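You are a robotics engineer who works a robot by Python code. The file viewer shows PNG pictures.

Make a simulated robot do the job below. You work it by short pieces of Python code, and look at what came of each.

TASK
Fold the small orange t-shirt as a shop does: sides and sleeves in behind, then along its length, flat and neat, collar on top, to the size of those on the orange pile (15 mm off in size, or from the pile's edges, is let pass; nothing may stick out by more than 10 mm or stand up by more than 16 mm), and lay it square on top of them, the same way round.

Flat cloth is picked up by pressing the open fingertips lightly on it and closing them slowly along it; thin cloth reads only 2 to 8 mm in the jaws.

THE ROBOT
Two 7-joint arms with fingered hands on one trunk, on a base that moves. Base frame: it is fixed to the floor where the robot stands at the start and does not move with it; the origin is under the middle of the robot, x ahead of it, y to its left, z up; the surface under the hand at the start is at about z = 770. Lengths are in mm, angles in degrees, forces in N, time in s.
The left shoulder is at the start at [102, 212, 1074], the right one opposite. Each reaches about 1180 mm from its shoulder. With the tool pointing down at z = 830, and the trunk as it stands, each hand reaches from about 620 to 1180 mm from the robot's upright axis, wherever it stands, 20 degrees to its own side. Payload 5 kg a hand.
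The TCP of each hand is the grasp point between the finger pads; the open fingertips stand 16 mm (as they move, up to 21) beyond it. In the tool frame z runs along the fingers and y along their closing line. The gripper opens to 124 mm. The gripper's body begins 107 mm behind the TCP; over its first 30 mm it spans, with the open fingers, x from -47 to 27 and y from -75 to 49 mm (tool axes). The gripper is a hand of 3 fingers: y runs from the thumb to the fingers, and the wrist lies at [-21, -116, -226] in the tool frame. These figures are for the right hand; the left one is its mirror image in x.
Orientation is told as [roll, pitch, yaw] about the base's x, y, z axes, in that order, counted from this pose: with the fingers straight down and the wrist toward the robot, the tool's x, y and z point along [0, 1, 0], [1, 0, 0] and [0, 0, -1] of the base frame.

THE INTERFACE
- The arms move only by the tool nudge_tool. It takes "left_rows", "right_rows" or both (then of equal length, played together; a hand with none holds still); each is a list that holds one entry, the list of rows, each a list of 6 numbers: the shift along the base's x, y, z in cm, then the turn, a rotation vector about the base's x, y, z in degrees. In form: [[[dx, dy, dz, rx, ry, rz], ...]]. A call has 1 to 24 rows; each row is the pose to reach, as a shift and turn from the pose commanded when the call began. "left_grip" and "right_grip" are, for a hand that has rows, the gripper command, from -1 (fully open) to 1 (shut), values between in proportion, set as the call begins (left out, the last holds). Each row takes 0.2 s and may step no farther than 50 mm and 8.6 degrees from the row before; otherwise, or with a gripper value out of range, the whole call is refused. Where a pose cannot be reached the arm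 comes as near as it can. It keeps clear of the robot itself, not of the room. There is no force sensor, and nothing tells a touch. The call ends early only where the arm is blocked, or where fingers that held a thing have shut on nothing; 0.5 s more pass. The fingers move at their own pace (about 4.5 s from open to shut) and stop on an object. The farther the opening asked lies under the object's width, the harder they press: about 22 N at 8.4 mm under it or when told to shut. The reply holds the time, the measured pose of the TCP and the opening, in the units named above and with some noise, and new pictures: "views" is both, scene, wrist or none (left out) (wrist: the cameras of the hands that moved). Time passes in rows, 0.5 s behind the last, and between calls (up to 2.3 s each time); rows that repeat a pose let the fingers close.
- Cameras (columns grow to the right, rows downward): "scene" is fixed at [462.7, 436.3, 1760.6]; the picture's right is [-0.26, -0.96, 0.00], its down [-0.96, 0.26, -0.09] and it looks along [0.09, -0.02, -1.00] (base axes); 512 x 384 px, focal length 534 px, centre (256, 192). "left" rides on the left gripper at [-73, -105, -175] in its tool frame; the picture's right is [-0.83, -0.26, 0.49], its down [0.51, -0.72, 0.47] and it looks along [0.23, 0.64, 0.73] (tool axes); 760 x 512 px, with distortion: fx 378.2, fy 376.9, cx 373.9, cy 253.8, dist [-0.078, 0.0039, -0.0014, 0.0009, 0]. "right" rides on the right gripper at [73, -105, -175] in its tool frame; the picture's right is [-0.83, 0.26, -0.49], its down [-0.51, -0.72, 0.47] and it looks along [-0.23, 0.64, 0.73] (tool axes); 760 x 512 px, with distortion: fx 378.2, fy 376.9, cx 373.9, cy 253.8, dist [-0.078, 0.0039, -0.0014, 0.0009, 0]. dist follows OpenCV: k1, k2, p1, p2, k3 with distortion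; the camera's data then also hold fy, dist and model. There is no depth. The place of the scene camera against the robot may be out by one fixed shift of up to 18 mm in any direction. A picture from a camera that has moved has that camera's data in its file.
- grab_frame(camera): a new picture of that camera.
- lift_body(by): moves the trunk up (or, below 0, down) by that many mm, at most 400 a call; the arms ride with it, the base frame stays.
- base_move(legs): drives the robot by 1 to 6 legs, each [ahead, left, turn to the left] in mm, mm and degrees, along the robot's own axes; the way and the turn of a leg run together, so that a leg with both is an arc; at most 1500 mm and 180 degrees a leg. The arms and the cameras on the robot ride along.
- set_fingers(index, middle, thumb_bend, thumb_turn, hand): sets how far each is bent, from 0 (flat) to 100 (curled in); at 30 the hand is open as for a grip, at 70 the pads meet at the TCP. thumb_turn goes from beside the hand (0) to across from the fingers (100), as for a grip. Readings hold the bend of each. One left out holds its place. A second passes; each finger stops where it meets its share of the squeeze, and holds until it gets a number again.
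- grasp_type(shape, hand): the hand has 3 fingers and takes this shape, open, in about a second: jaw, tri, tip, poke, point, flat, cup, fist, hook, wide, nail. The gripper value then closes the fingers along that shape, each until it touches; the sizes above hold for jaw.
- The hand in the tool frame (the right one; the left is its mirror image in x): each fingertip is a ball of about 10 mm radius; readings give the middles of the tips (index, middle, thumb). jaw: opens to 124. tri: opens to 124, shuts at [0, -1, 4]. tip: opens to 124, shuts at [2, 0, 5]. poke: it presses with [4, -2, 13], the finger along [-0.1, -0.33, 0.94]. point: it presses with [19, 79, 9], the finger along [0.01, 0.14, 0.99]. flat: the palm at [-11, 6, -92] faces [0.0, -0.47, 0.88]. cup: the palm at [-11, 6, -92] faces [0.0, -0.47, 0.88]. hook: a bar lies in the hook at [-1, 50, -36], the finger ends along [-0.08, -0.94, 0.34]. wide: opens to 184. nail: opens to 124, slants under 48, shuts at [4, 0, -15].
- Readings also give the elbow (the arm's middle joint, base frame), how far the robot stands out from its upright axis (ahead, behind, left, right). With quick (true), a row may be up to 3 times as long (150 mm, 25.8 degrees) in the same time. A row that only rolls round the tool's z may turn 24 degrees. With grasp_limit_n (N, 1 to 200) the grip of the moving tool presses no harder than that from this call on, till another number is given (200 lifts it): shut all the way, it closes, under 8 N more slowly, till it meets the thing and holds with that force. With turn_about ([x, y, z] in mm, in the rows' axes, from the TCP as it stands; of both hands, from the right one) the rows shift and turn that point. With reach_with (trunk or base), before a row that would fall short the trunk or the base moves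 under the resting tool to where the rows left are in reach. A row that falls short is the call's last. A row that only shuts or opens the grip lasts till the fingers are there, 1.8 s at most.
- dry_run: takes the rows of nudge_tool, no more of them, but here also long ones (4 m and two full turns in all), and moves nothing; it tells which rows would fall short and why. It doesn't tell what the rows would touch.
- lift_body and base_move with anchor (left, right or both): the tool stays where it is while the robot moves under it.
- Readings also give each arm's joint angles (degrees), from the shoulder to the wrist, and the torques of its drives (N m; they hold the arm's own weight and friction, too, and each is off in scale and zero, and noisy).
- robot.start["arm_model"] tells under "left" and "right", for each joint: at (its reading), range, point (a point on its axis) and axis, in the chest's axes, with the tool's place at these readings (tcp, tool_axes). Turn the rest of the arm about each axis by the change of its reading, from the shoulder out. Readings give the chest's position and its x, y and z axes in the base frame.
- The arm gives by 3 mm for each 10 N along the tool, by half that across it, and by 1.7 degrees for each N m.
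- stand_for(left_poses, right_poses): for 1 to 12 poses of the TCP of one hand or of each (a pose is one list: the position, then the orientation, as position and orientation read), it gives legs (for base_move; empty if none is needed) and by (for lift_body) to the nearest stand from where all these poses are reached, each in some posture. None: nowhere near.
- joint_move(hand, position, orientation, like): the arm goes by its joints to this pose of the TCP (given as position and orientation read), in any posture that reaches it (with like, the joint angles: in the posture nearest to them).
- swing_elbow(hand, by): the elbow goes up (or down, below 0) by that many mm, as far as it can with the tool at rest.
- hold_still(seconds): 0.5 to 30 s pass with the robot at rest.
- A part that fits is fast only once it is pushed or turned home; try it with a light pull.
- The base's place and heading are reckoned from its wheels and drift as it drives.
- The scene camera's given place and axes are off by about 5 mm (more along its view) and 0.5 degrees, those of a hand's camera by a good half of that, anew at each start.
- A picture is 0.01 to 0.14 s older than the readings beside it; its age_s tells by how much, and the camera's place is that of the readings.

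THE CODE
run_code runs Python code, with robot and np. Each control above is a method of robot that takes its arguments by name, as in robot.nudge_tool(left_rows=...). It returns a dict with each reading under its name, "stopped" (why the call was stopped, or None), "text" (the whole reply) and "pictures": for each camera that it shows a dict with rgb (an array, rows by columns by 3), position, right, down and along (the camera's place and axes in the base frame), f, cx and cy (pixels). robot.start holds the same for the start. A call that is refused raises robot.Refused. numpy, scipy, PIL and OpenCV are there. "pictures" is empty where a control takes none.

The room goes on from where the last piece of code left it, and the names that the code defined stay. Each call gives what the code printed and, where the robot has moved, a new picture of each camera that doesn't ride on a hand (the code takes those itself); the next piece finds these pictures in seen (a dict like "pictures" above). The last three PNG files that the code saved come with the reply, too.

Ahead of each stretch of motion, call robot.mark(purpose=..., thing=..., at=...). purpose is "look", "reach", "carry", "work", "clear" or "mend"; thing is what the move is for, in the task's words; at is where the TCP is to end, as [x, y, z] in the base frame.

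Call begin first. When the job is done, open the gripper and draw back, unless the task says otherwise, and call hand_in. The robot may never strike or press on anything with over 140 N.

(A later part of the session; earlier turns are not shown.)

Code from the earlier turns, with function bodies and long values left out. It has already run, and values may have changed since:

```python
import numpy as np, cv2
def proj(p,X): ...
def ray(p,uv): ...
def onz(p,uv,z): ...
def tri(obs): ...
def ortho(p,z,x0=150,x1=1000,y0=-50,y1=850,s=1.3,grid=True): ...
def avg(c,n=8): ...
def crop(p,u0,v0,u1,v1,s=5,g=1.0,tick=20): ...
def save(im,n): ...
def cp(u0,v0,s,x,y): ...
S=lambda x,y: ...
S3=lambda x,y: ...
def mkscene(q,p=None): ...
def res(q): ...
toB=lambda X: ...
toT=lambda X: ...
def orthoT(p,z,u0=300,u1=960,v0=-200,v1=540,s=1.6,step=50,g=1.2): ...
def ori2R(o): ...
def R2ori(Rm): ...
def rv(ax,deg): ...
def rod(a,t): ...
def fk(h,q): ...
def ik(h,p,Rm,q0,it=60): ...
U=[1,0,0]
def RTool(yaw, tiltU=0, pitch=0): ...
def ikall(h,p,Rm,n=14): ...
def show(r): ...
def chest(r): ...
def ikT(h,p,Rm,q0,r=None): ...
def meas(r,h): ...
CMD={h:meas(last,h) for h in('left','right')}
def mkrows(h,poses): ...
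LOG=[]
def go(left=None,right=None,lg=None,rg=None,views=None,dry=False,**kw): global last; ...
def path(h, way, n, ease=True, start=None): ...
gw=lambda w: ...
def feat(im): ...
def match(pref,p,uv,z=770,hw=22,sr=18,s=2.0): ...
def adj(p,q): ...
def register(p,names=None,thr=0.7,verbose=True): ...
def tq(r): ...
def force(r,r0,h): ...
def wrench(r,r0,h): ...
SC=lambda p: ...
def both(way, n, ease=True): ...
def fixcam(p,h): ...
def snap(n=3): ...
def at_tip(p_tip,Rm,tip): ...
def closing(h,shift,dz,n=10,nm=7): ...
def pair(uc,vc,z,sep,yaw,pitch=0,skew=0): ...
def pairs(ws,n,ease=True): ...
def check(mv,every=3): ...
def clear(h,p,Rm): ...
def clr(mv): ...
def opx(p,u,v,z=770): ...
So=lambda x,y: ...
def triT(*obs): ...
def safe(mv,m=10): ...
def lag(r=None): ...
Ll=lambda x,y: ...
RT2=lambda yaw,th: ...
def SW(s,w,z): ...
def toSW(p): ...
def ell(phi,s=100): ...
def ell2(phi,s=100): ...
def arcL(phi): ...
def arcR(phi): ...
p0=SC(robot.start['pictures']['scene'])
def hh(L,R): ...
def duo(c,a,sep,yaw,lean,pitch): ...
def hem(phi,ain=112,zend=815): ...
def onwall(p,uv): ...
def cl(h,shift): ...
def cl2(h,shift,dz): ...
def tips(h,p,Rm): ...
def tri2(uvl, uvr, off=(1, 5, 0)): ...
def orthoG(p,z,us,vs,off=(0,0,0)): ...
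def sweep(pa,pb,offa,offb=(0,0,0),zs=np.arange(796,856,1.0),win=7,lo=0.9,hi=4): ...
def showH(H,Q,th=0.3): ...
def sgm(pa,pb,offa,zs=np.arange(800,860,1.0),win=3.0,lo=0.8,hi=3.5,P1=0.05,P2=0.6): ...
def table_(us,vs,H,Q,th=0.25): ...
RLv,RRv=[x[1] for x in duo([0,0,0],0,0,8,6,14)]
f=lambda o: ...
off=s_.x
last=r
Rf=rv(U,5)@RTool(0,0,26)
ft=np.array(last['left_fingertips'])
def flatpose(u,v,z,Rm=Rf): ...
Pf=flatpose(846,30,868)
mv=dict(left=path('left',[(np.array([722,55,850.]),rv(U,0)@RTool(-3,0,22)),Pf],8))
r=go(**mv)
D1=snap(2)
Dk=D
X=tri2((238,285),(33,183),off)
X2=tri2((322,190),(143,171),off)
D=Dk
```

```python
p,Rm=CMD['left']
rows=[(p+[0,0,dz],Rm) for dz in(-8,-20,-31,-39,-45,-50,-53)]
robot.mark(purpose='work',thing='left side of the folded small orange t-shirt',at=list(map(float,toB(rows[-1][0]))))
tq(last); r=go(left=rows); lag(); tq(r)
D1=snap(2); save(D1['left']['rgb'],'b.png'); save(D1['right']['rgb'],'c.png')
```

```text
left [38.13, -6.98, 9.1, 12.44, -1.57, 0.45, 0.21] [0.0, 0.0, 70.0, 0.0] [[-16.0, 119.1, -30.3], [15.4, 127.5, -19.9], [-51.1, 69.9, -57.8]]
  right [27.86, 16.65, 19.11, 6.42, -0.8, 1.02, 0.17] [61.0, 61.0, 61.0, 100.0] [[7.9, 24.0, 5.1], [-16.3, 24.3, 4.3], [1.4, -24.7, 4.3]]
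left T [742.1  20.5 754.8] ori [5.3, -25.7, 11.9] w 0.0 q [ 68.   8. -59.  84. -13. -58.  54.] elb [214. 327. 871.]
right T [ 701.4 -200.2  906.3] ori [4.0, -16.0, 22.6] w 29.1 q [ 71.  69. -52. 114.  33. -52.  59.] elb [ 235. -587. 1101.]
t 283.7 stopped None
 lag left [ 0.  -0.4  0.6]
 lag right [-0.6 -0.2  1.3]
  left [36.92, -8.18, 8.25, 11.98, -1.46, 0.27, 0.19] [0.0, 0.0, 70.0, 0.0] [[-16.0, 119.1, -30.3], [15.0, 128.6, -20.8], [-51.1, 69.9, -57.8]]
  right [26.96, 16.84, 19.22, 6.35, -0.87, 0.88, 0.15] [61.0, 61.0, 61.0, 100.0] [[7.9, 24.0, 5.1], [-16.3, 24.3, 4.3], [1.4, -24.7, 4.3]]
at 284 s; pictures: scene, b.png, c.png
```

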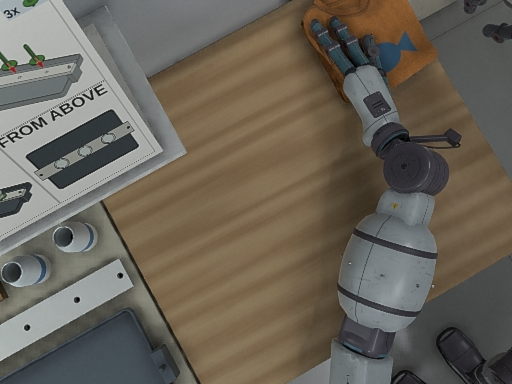

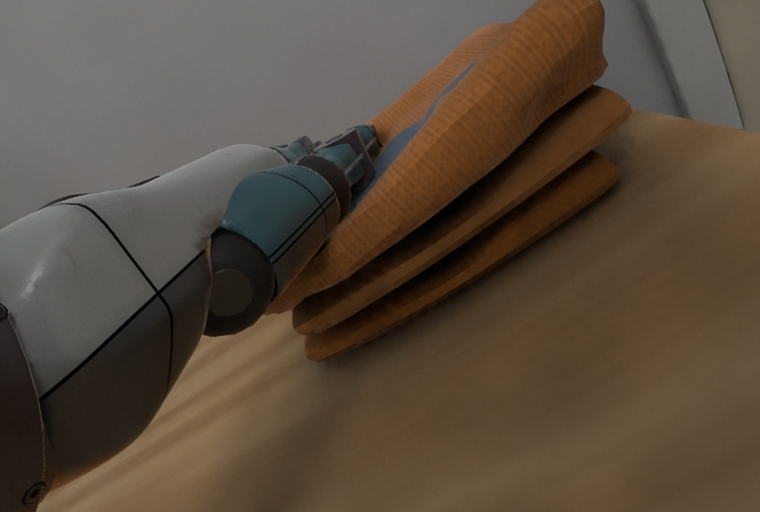

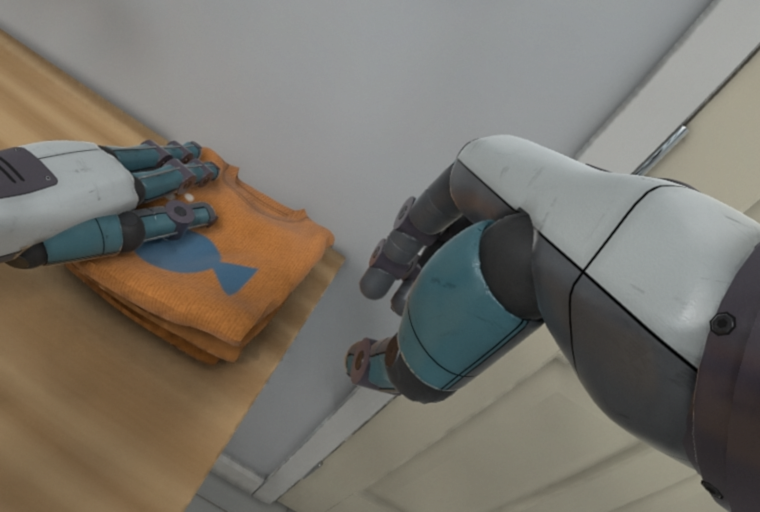

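```python
p,Rm=CMD['left']
r=go(left=[(p+[0,0,-2.5],Rm),(p+[0,0,-4.5],Rm)]); lag(); tq(r)
mv=dict(left=path('left',[(p+[0,0,35],Rm),(np.array([725,60,850.]),RTool(-3,0,21)),(np.array([700,105,905.]),RLv)],11)); check(mv,3); print(go(**mv,dry=True)[:30])
robot.mark(purpose='clear',thing='folded small orange t-shirt',at=list(map(float,toB(mv['left'][-1][0]))))
r=go(**mv); lag()
D=snap(12)
save(np.hstack([orthoT(Dk['scene'],826,670,951,-190,70,s=2.4,step=20,g=1.4),orthoT(D['scene'],826,670,951,-190,70,s=2.4,step=20,g=1.4)]),'a.png')
save(crop(D['left'],390,125,720,385,s=3.3,g=1.6),'b.png'); save(crop(D['right'],35,125,365,385,s=3.3,g=1.5),'c.png')
sc_={}
for du in(-2,-1,0,1,2):
    us,vs,H,Q=sweep(D['left'],D['right'],off+[du,0,0],zs=np.arange(812,850,1.5),win=5)
    sc_[du]=Q[(us<820)&(us>720)][:,(vs<10)&(vs>-120)].mean()
print(sc_); du=max(sc_,key=sc_.get)
us,vs,H,Q=sgm(D['left'],D['right'],off+[du,0,0],lo=0.9,hi=4,win=3.5); table_(us,vs,H,Q)
```

```text
left T [741.9  20.2 751.1] ori [5.2, -26.0, 12.0] w 0.0 q [ 67.   8. -59.  83. -14. -58.  54.] elb [211. 327. 870.]
right T [ 701.2 -200.1  906.3] ori [4.0, -16.0, 22.6] w 29.1 q [ 71.  69. -52. 114.  33. -52.  59.] elb [ 235. -586. 1100.]
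t 285.4 stopped None
 lag left [-0.2 -0.6  1.4]
 lag right [-0.8 -0.1  1.3]
  left [35.11, -6.97, 7.57, 11.48, -1.13, 0.0, 0.11] [0.0, 0.0, 70.0, 0.0] [[-17.7, 118.8, -30.6], [15.0, 129.9, -20.9], [-51.1, 69.9, -57.8]]
  right [28.17, 16.0, 19.06, 6.56, -0.76, 0.83, 0.25] [61.0, 61.0, 61.0, 100.0] [[7.9, 24.0, 5.1], [-16.3, 24.3, 4.3], [1.4, -24.7, 4.3]]
left 0/32 0/35 0/42 0/44 0/43 [ 86.  27. -65. 101.  28. -63.  50.] [ 242.  488. 1004.]
every row is in reach
left fin
left T [699.8 104.9 905.4] ori [-3.9, -16.0, 6.4] w 119.1 q [ 75.  21. -50. 101.  23. -68.  37.] elb [222. 438. 933.]
right T [ 701.4 -200.2  906.1] ori [4.0, -16.0, 22.5] w 29.1 q [ 71.  69. -52. 114.  33. -52.  59.] elb [ 235. -586. 1100.]
t 288.1 stopped None
 lag left [-0.2 -0.1  0.4]
 lag right [-0.6 -0.2  1.1]
{-2: np.float32(0.5291281), -1: np.float32(0.63038045), 0: np.float32(0.6592831), 1: np.float32(0.57001895), 2: np.float32(0.44635952)}
       35   25   15    5   -5  -15  -25  -35  -45  -55  -65  -75  -85  -95 -105 -115 -125 -135 -145 -155
 899  814  816  817  817  815  815  809  804  805  804  804  806  809  814  814  811  812  811  811  810
 889  823  823  823  822  817  815  813  811  811  811  811  811  813  813  815  817  818  817  817  814
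 879  823  825  827  827  819  829  814  819  818  818  811  811  814  815  817  823  823  823  822  819
 869  823  824  828  837  822  835  817  826  814  814  816  811  815  815  818  832  825  826  822  821
 859  823  822  830  842  844  840  820  821  820  821  820  814  812  819  819  838  830  810  823  823
 849  843  853  834  848  848  846  824  826  825  827  823  819    .  822  822  842  830  813  814  812
 839  849  828  836  850  856  858  827  828  829  831  827  824  826  825    .  846  830  838  817  814
 829  855  831  832  852  852  859  831  833  834  834  831  829  828  824  830  826  833  839  833  831
 819  859  832  833  855  854  814  810  839  838  837  837  836  832    .  833  854    .  839  834  832
 809  815  835  834  839  838  837  813  844  842  838  838  838  837  837  837  838  837  839  834  834
 799  828  835  836  839  839  839  841  836  836  838  838  837  836  836  836  837  839  838  835  835
 789  822  820  838  840  839  838  837  835  835  833  836  835  832  832  834  835  838  839  834  845
 779  824  838  840  840  839  838  836  831  829  831  834  832  830  830  832  834  837  854  855  806
 769  822  841  840  839  838  837  835  829  827  828  831  831  830  832  832  833  835  844  837  837
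 759  821  829  831  839  837  835  832  828  827  827  830  828  815  834  833  833  834  812  821  810
 749  820  830  836  838  836  834  831  827  825  824  824  820  822  834  833  832  833  814  817  813
 739  821  824    .  836  835  834  832  826  825  825  820  821  832  832  832  832  833  839  824  831
 729  822  826  845  836  835  835  831  829  825  821  821  844  834  834  833  833    .  842  826  825
 719  822  828  849  836  835  835  829  826  825  826  831  833  834  836  836  856  837  844  826  826
 709  824  826  859  837  837  832  830  828  829  833  834  834  837  839  840  857  848  847  829  827
 699  800  819  809  809  835  808  805  804  832  834  806  837  839  840  842  843  844  850    .  855
 689  800  813  852  815  826  814  810  810  815  815  816  817  818  819  826  823  818  818  817  816
at 288 s; pictures: scene, a.png, b.png, c.png
```

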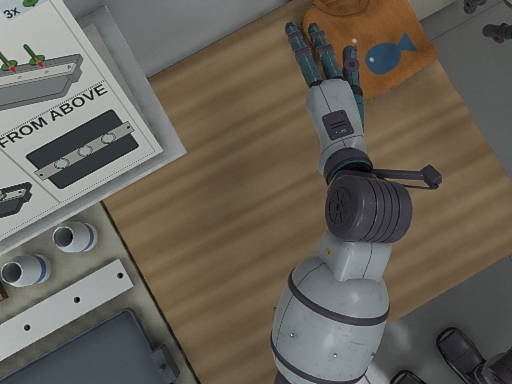

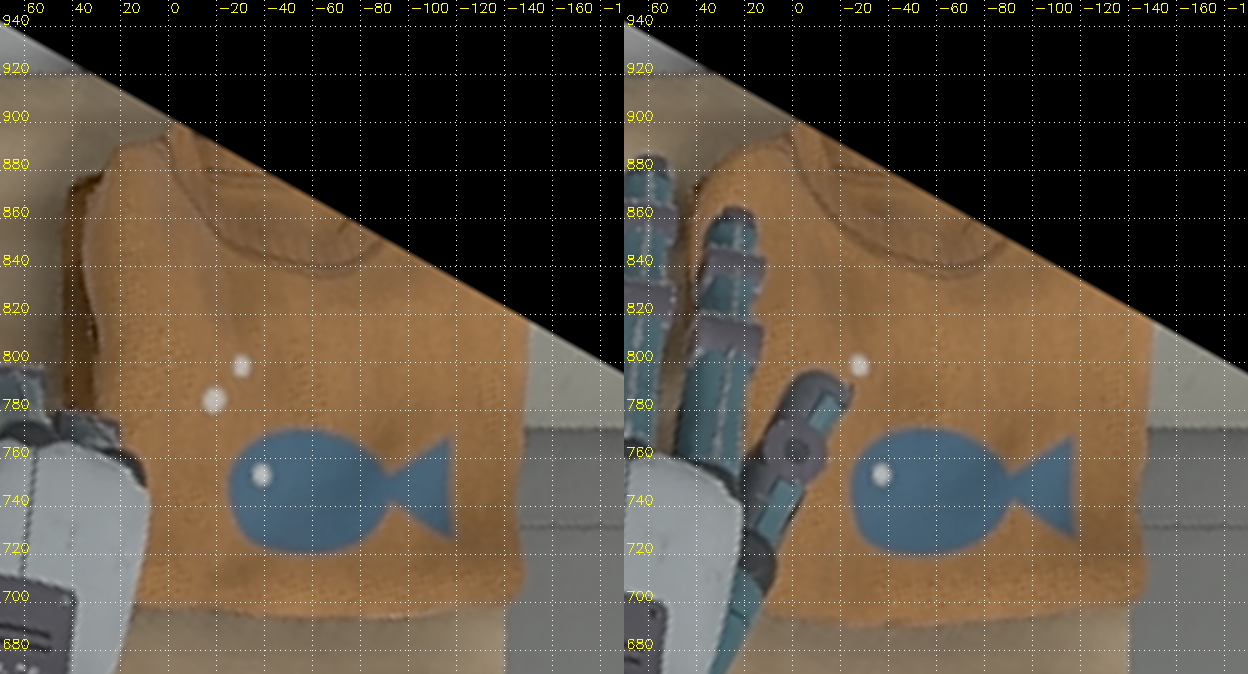

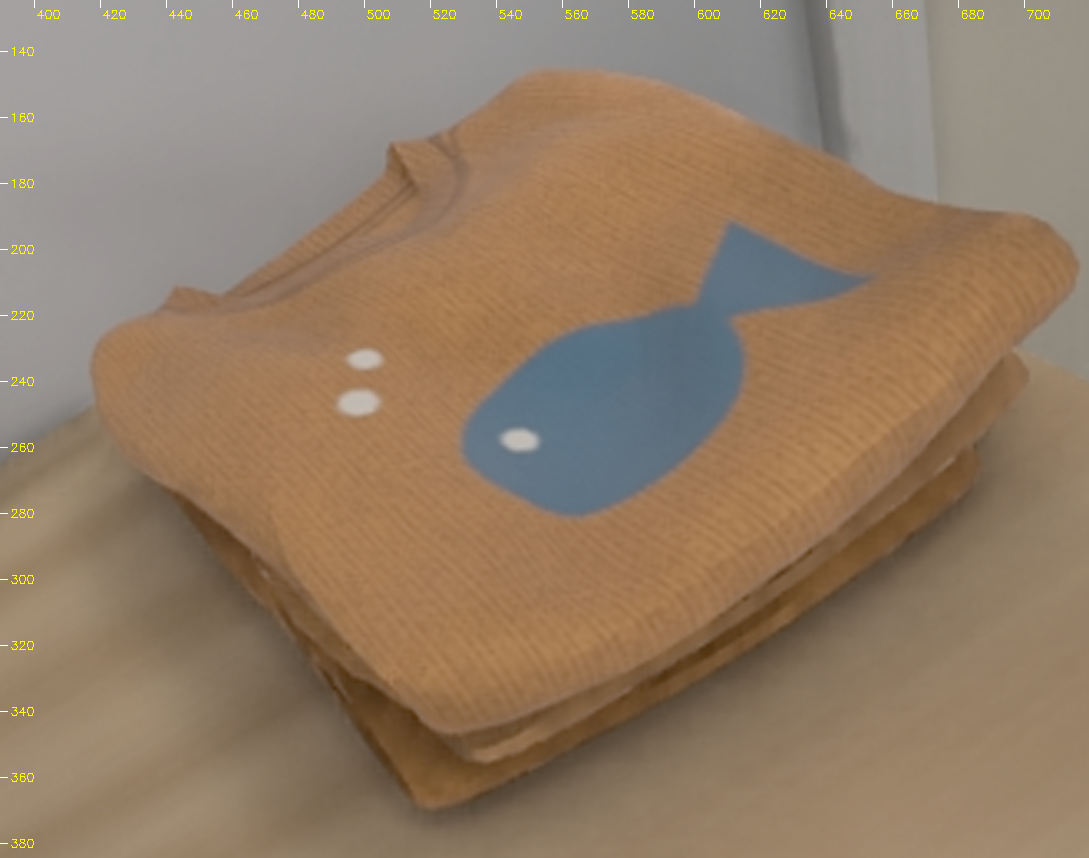

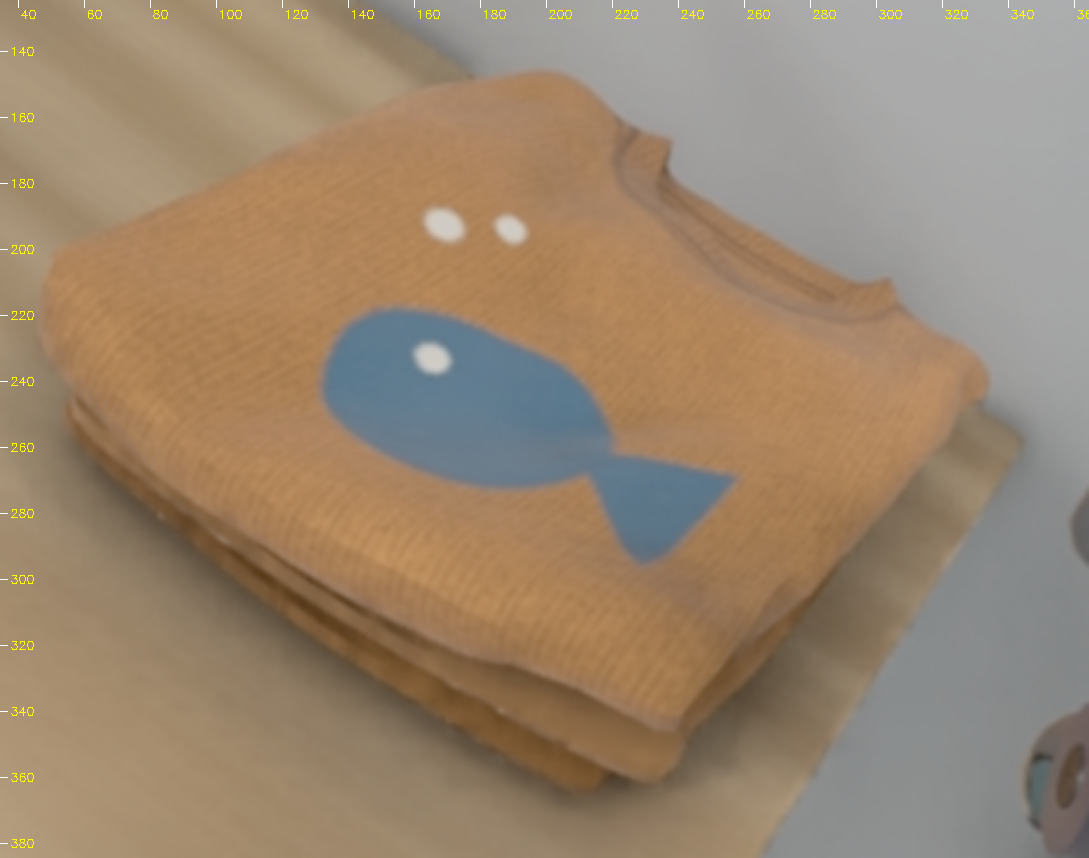

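```python
robot.mark(purpose='mend',thing='fold edge of the folded small orange t-shirt',at=list(map(float,toB([700,8,830]))))
r=robot.grasp_type(shape='jaw',hand='left'); last=r; LOG.append(r); show(r)
G4=(118,10,10)
L,R=duo([700,-51,868],-1,*G4,9)
mv=dict(left=path('left',[(np.array([698,45,895.]),duo([0,0,0],-1,0,9,8,11)[0][1]),L],15),right=path('right',[(np.array([698,-150,895.]),duo([0,0,0],-1,0,9,8,11)[1][1]),R],15)); safe(mv); print(hh(L,R))
r=go(**mv,lg=gw(35),rg=gw(35)); lag()
D=snap(4)
a=orthoT(D['left'],820,660,800,-170,60,s=4,step=10,g=1.5); b=orthoT(D['right'],820,660,800,-170,60,s=4,step=10,g=1.5)
save(np.vstack([a,b]),'a.png'); save(D['left']['rgb'],'b.png'); save(D['right']['rgb'],'c.png')
for h in('left','right'): print(h,tips(h,*meas(last,h)),toT(D[h]['position']))
```

```text
left T [700.  104.9 905.3] ori [-3.9, -16.0, 6.4] w 117.8 q [ 75.  21. -50. 101.  23. -68.  37.] elb [222. 438. 933.]
right T [ 701.5 -200.1  906.1] ori [4.0, -16.0, 22.6] w 29.1 q [ 71.  69. -52. 114.  33. -52.  59.] elb [ 235. -586. 1100.]
t 289.0 stopped None
left {'shelf': 166, 'wall': 181, 'table': 128}
right {'shelf': 417, 'wall': 183, 'table': 128}
left 0/44 0/45 0/45 0/42 0/42 [ 86.  19. -69.  94.  30. -61.  51.] [277. 429. 996.]
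right 0/30 0/30 0/31 0/32 0/33 [ 71.  59. -52. 111.  33. -56.  59.] [ 276. -534. 1046.]
(26, 7, 7)
left T [701.6   7.2 868.2] ori [-8.1, -11.8, 3.6] w 32.8 q [ 75.  12. -53.  94.  24. -67.  38.] elb [247. 374. 921.]
right T [ 698.7 -110.5  869.1] ori [8.2, -12.0, 23.5] w 34.6 q [ 72.  60. -54. 112.  33. -56.  60.] elb [ 277. -538. 1052.]
t 292.8 stopped None
 lag left [ 0.6 -0.8  0.2]
 lag right [-0.3 -0.5  1.1]
left [array([727.1,  -6.4, 869.5]), array([732.3,  16.5, 867.6]), array([675.9,  11.7, 858.5])] [ 555.   -14.  1025.1]
right [array([724.3, -96.7, 870.6]), array([ 728.1, -120.7,  867.2]), array([ 671.5, -113.5,  859.3])] [ 548.6  -88.  1022.6]
at 293 s; pictures: scene, a.png, b.png, c.png
```

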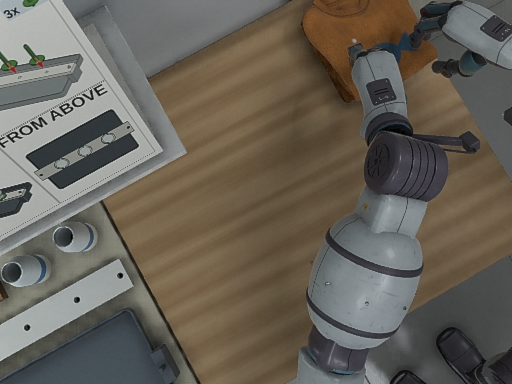

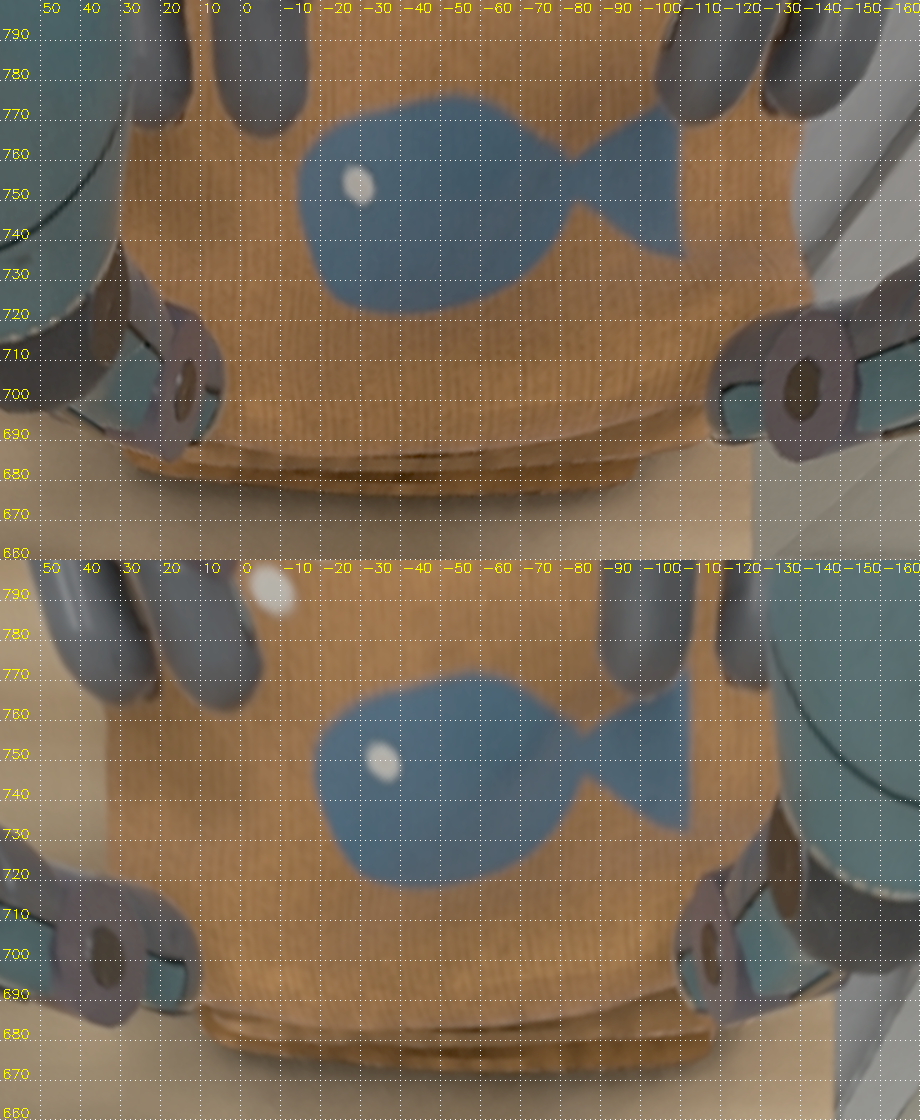

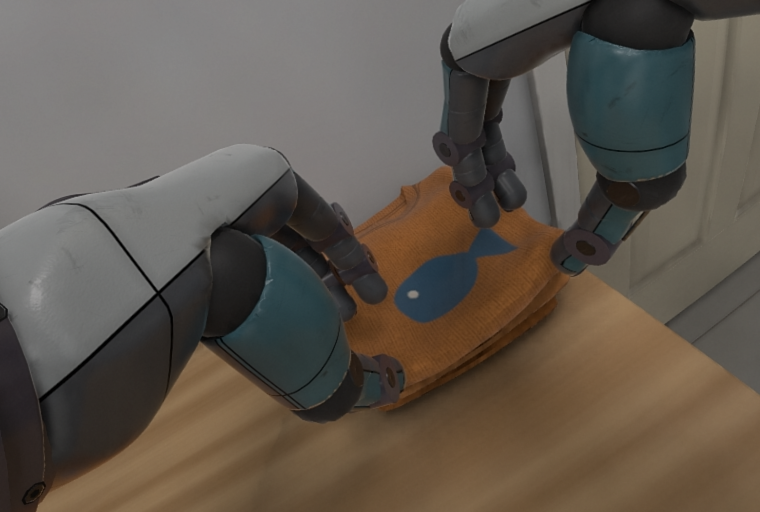

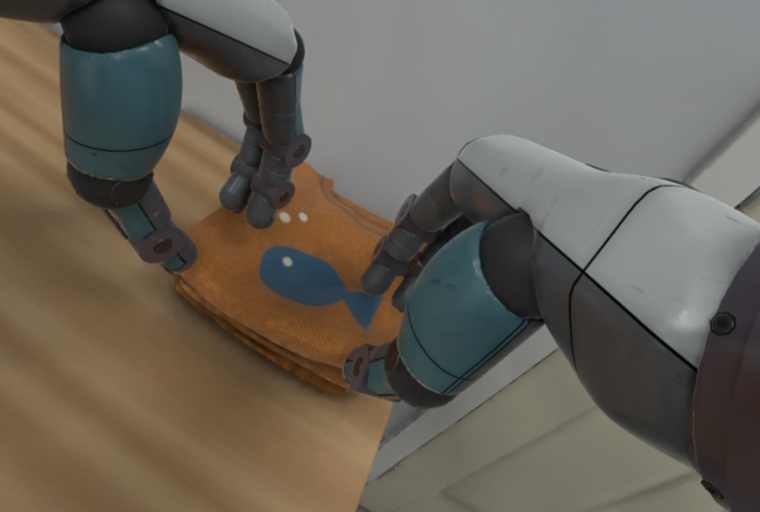

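```python
L0,R0p=duo([698,-51,834],-1,*G4,20); R0p=(R0p[0]+[3,0,-1.5],R0p[1])
print(tips('left',*L0),tips('right',*R0p))
a=path('left',[L0],6); b=path('right',[R0p],6)
a+=path('left',[(L0[0]+[29,0,0],L0[1])],7,start=a[-1]); b+=path('right',[(R0p[0]+[29,0,0],R0p[1])],7,start=b[-1])
mv=dict(left=a,right=b); safe(mv)
robot.mark(purpose='work',thing='folded small orange t-shirt',at=list(map(float,toB(a[-1][0]))))
r=go(**mv); lag()
D=snap(3)
save(crop(D['left'],300,130,660,460,s=3,g=1.5),'b.png'); save(crop(D['right'],100,130,460,460,s=3,g=1.5),'c.png')
save(np.hstack([orthoT(D['left'],828,670,951,-190,70,s=2.4,step=20,g=1.4),orthoT(D['scene'],826,670,951,-190,70,s=2.4,step=20,g=1.4)]),'a.png')
```

```text
[array([723.8,  -5.6, 840.2]), array([729.2,  17.3, 839.2]), array([675.6,  12.5, 819.5])] [array([724.8, -96.3, 838.7]), array([ 729.1, -120.3,  836.1]), array([ 675. , -113. ,  817.8])]
left {'shelf': 218, 'wall': 162, 'table': 83}
right {'shelf': 419, 'wall': 161, 'table': 81}
left 0/40 0/42 0/41 0/40 [ 77.  17. -64.  92.  15. -51.  49.] [244. 407. 936.]
right 0/32 0/31 0/33 0/36 [ 56.  52. -38. 108.  16. -50.  55.] [ 241. -506.  963.]
left T [728.2   7.7 834.7] ori [-6.1, -22.5, 2.8] w 34.1 q [ 71.  13. -54.  91.  14. -53.  39.] elb [223. 374. 897.]
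right T [ 728.2 -110.3  833.5] ori [6.4, -22.4, 23.9] w 34.8 q [ 66.  57. -53. 108.  15. -47.  66.] elb [ 264. -528. 1019.]
t 296.3 stopped None
 lag left [ 0.2 -0.3  0.7]
 lag right [-0.8 -0.3  1. ]
at 296 s; pictures: scene, b.png, c.png, a.png
```

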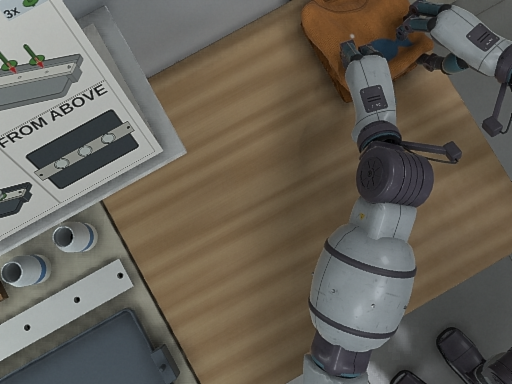

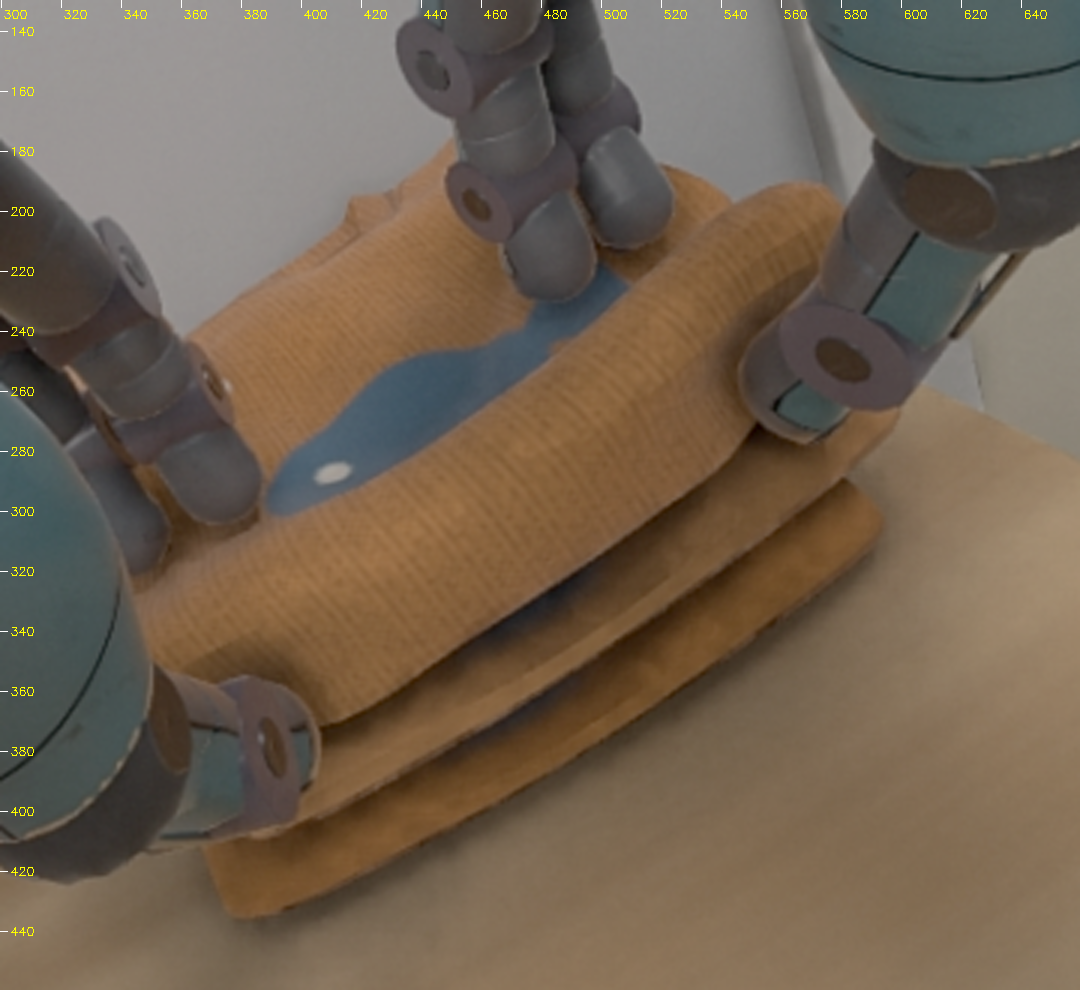

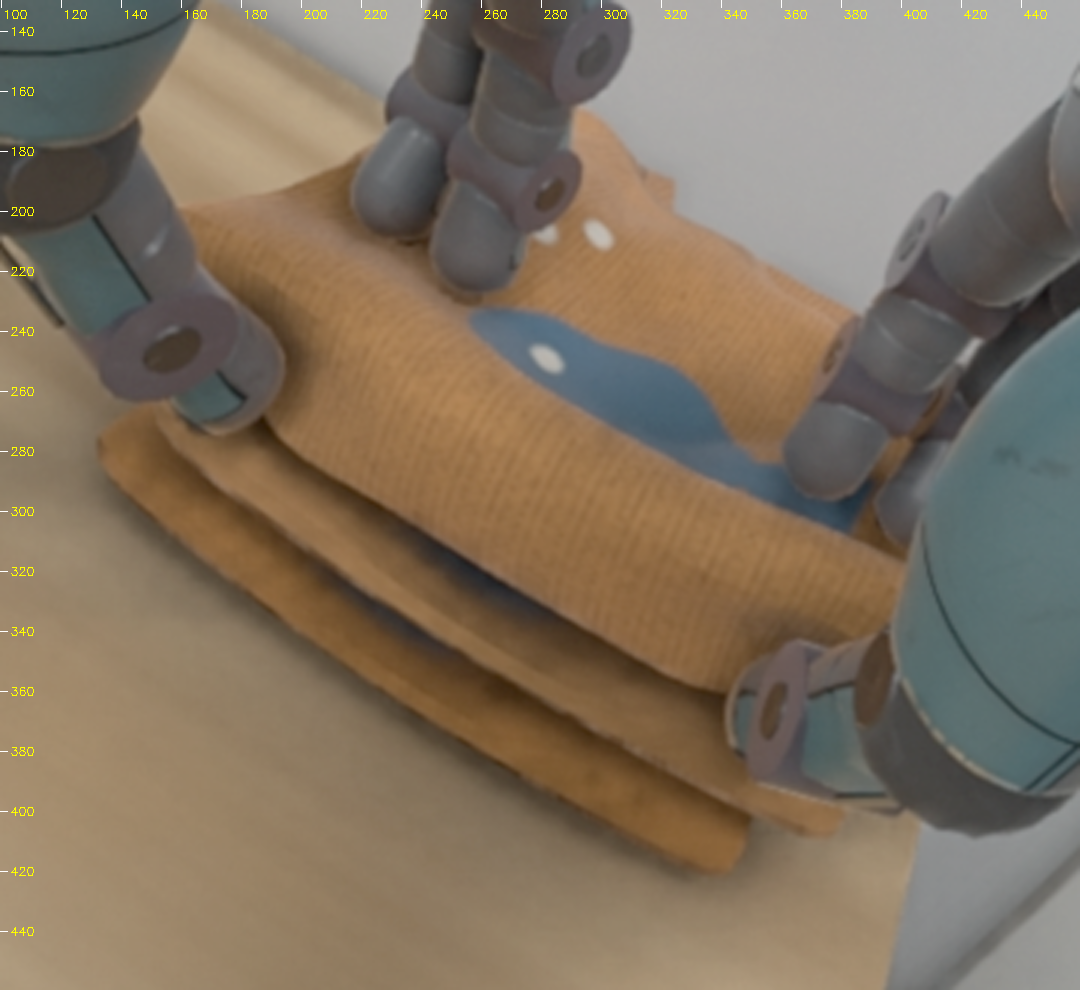

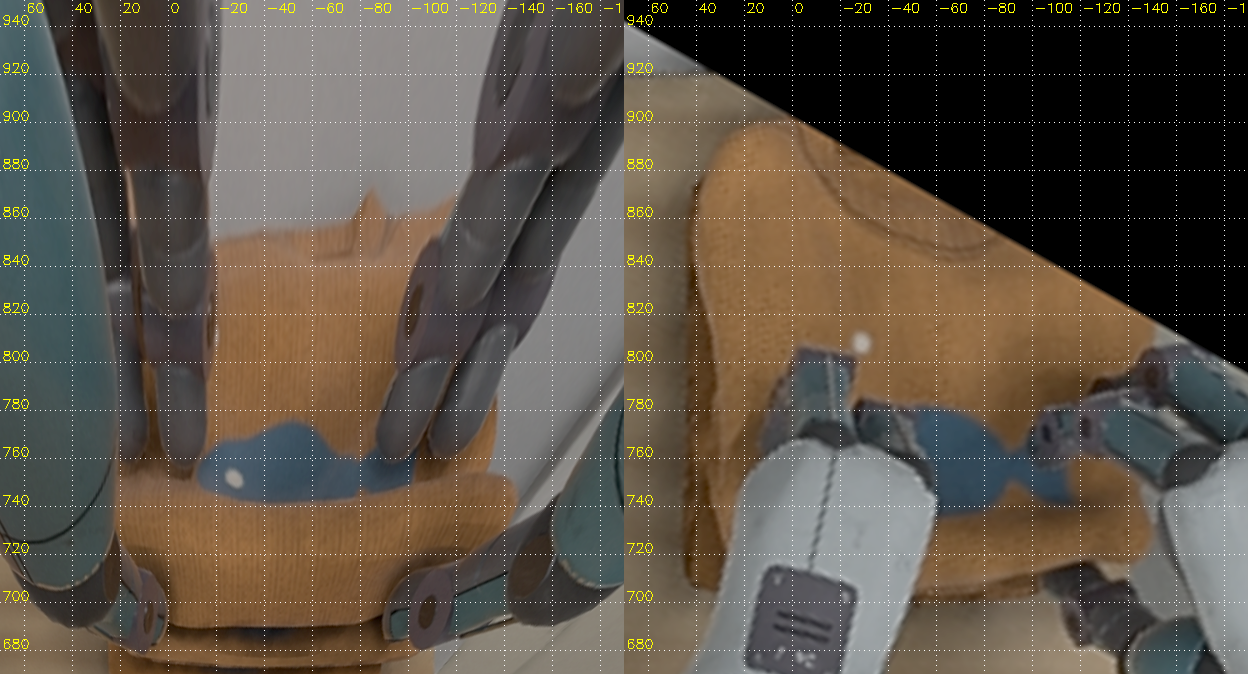

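```python
mv={h:path(h,[(CMD[h][0]+[13,0,0],CMD[h][1])],4) for h in('left','right')}; safe(mv)
r=go(**mv); lag()
D=snap(3)
save(crop(D['left'],300,130,660,460,s=3,g=1.5),'b.png')
save(np.hstack([orthoT(D['left'],828,670,951,-190,70,s=2.4,step=20,g=1.4),orthoT(D['scene'],826,670,951,-190,70,s=2.4,step=20,g=1.4)]),'a.png')
```

```text
left {'shelf': 216, 'wall': 149, 'table': 83}
right {'shelf': 419, 'wall': 148, 'table': 81}
left 0/38 0/39 [ 78.  16. -64.  89.  15. -50.  48.] [250. 401. 940.]
right 0/36 0/38 [ 61.  53. -44. 106.  17. -48.  58.] [ 257. -510.  985.]
left T [741.    7.9 834.9] ori [-6.1, -22.4, 2.9] w 34.1 q [ 72.  12. -54.  89.  14. -52.  39.] elb [231. 369. 902.]
right T [ 741.  -110.3  834.1] ori [6.5, -22.4, 23.9] w 34.8 q [ 67.  57. -53. 106.  16. -46.  65.] elb [ 271. -522. 1018.]
t 297.3 stopped None
 lag left [-0.  -0.1  0.9]
 lag right [-1.  -0.3  1.6]
at 297 s; pictures: scene, b.png, a.png
```

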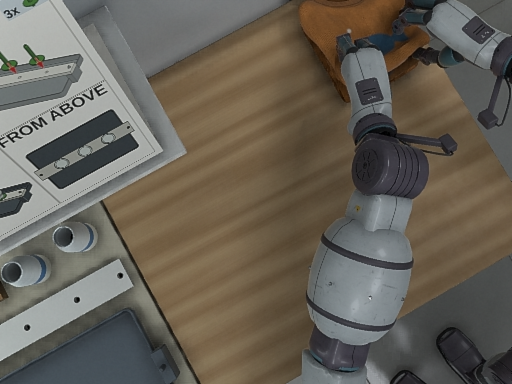

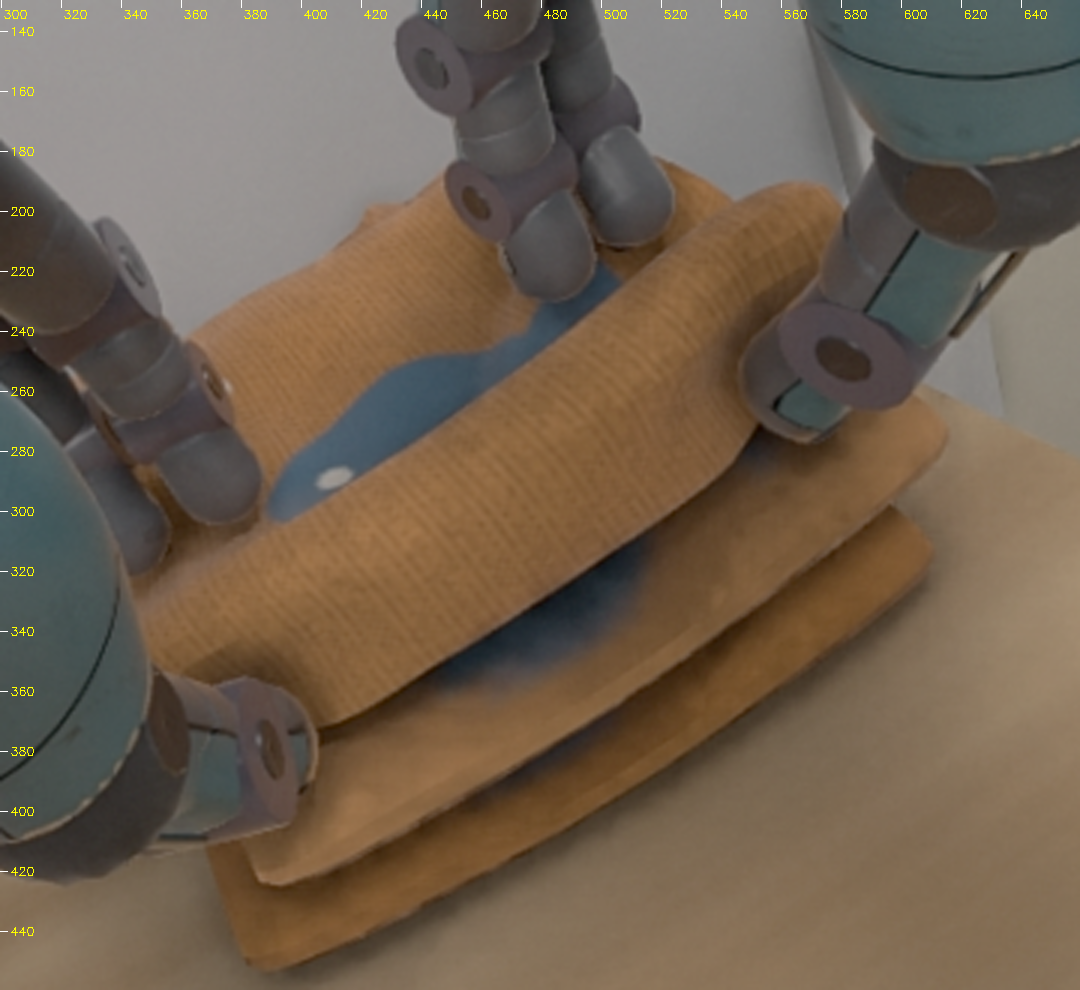

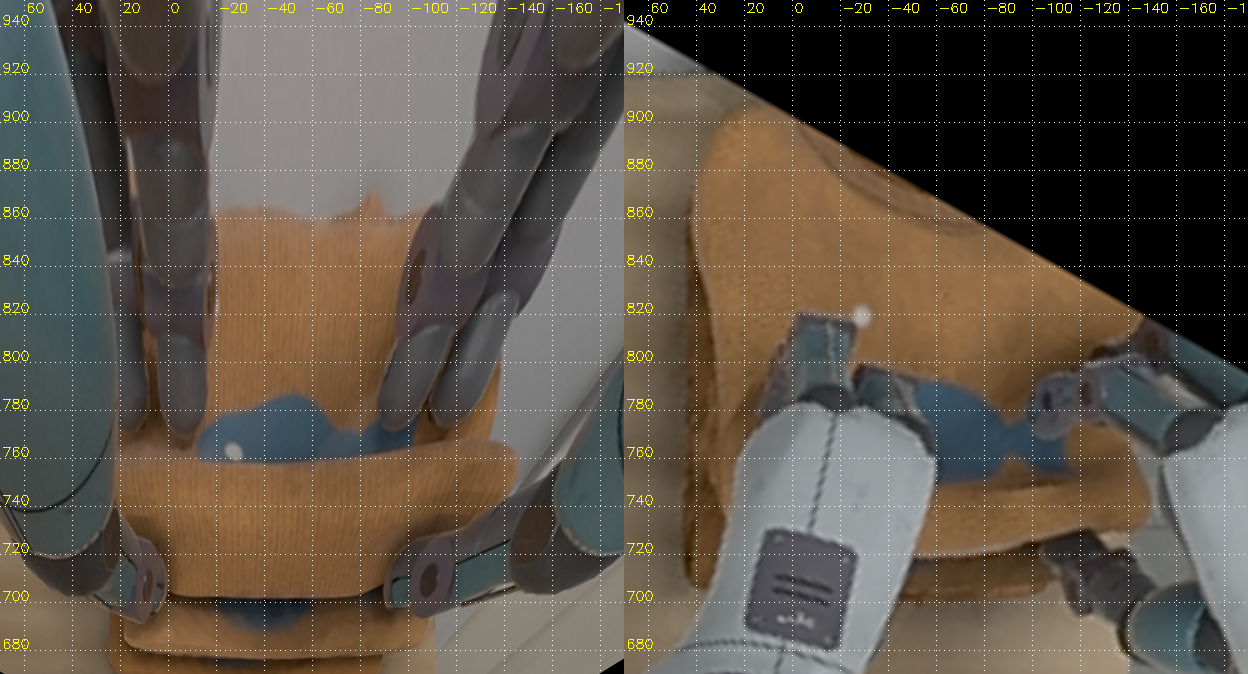

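```python
def clo(h,i):
    k=min(1,(i+1)/7); k2=min(1,(i+1)/3)
    P=duo([741+15*k,-51,834-1.5*k2],-1,118-5*k,10,10,20-11*k2)
    return P[0] if h=='left' else (P[1][0]+[2,0,-1.5],P[1][1])
mv={h:[clo(h,i) for i in range(10)] for h in('left','right')}; safe(mv)
r=go(**mv,lg=1,rg=1); lag(); print(last['left_fingertips'],last['right_fingertips'])
D=snap(2)
save(crop(D['left'],300,130,660,460,s=3,g=1.5),'b.png'); save(crop(D['right'],100,130,460,460,s=3,g=1.5),'c.png')
```

```text
left {'shelf': 192, 'wall': 125, 'table': 86}
right {'shelf': 400, 'wall': 125, 'table': 85}
left 0/37 0/37 0/37 0/37 [ 86.  14. -68.  81.  31. -54.  46.] [291. 391. 990.]
right 0/39 0/43 0/44 0/44 [ 70.  53. -50. 100.  34. -52.  52.] [ 295. -498. 1014.]
left T [756.5   5.7 834.1] ori [-8.4, -11.7, 3.7] w 0.0 q [ 77.   9. -54.  81.  26. -59.  34.] elb [267. 350. 934.]
right T [ 755.7 -107.4  833.5] ori [8.6, -12.0, 23.4] w 0.0 q [ 75.  55. -57. 101.  34. -50.  56.] elb [ 302. -506. 1037.]
t 299.8 stopped None
 lag left [-0.5  0.2  1.6]
 lag right [-1.3  0.1  2.5]
[[-9.2, 2.6, 5.8], [15.4, 6.3, 5.6], [0.1, -18.7, 5.3]] [[7.5, 4.8, 5.9], [-16.3, 6.3, 4.8], [0.5, -17.6, 5.5]]
at 300 s; pictures: scene, b.png, c.png
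```

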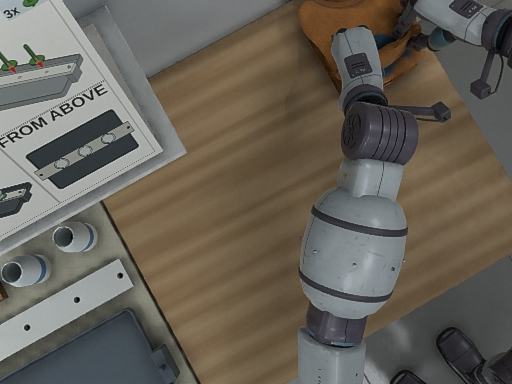

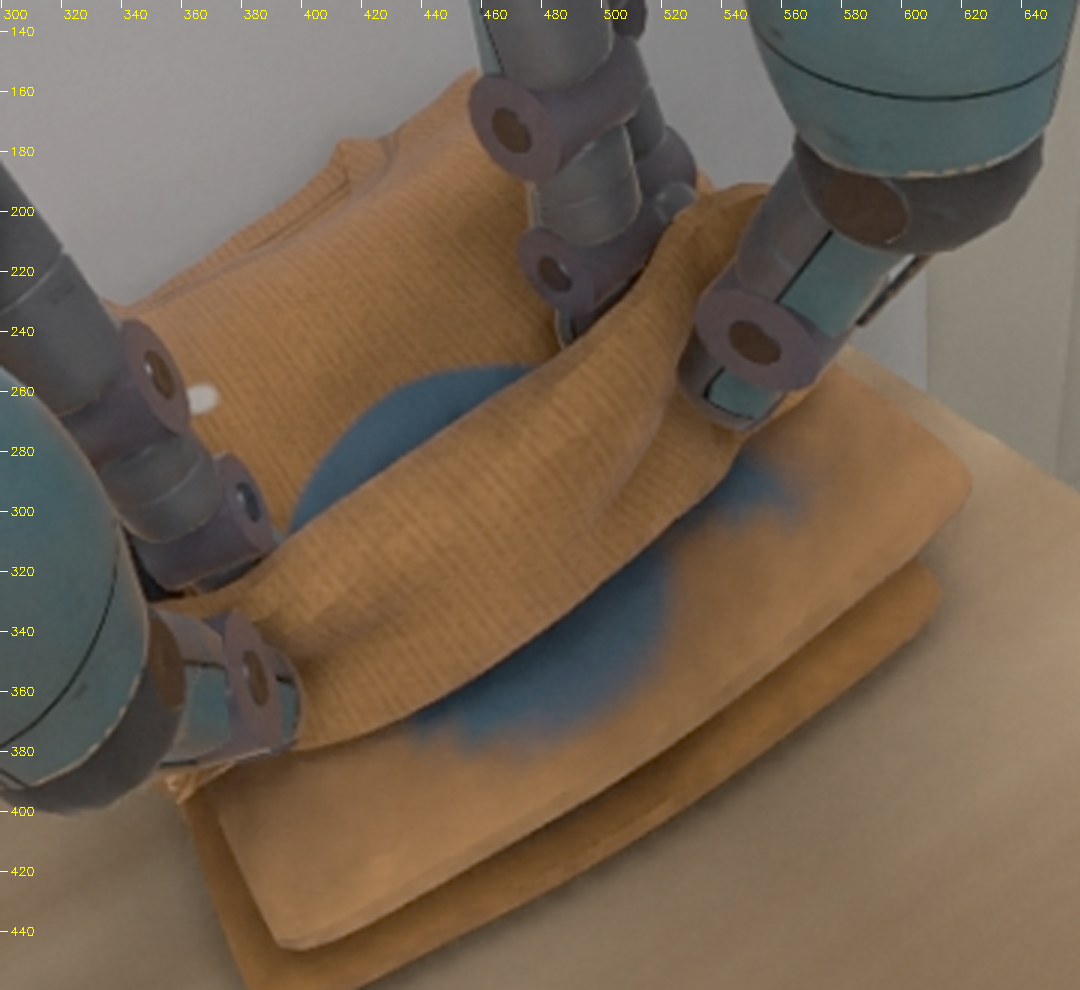

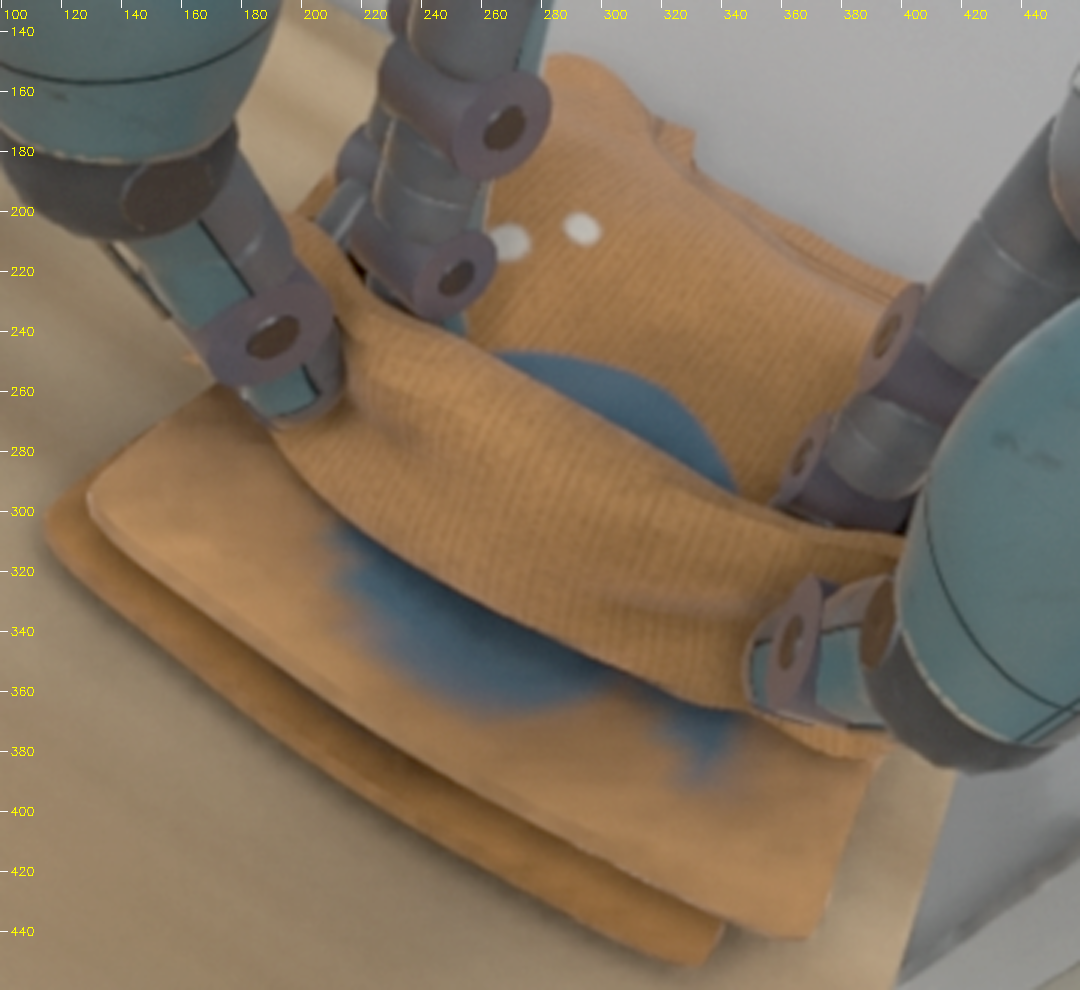

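```python
G5=(113,10,10)
W=[duo([748,-51,841],-1,*G5,18),duo([732,-50,841],-1,*G5,32),duo([721,-50,836],-1,*G5,45)]
mv=dict(left=path('left',[w[0] for w in W],9),right=path('right',[(w[1][0]+[2,0,-1.5],w[1][1]) for w in W],9)); safe(mv)
robot.mark(purpose='work',thing='top half of the folded small orange t-shirt',at=list(map(float,toB(W[-1][0][0]))))
r=go(**mv); lag()
D=snap(3)
save(crop(D['left'],300,130,660,480,s=3,g=1.5),'b.png'); save(crop(D['right'],100,130,460,480,s=3,g=1.5),'c.png')
save(np.hstack([orthoT(p0,801,670,951,-190,70,s=2.4,step=20,g=1.4),orthoT(D['scene'],826,670,951,-190,70,s=2.4,step=20,g=1.4)]),'a.png')
```

```text
left {'shelf': 196, 'wall': 129, 'table': 54}
right {'shelf': 403, 'wall': 129, 'table': 53}
left 0/36 0/40 0/39 [ 63.  16. -57.  94. -25. -34.  62.] [165. 385. 856.]
right 0/42 0/35 0/34 [ 36.  39. -22. 110. -23. -32.  62.] [ 144. -457.  859.]
left T [721.8   6.4 836.8] ori [0.2, -46.8, -0.7] w 0.0 q [ 57.  11. -48.  94. -20. -31.  47.] elb [139. 344. 825.]
right T [ 721.2 -107.1  835.8] ori [-0.1, -47.0, 27.5] w 0.0 q [ 48.  52. -42. 110. -32. -40.  86.] elb [ 200. -516.  943.]
t 304.9 stopped None
 lag left [-0.2 -0.1  0.8]
 lag right [-0.9 -0.6  1.3]
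at 305 s; pictures: scene, b.png, c.png, a.png
```

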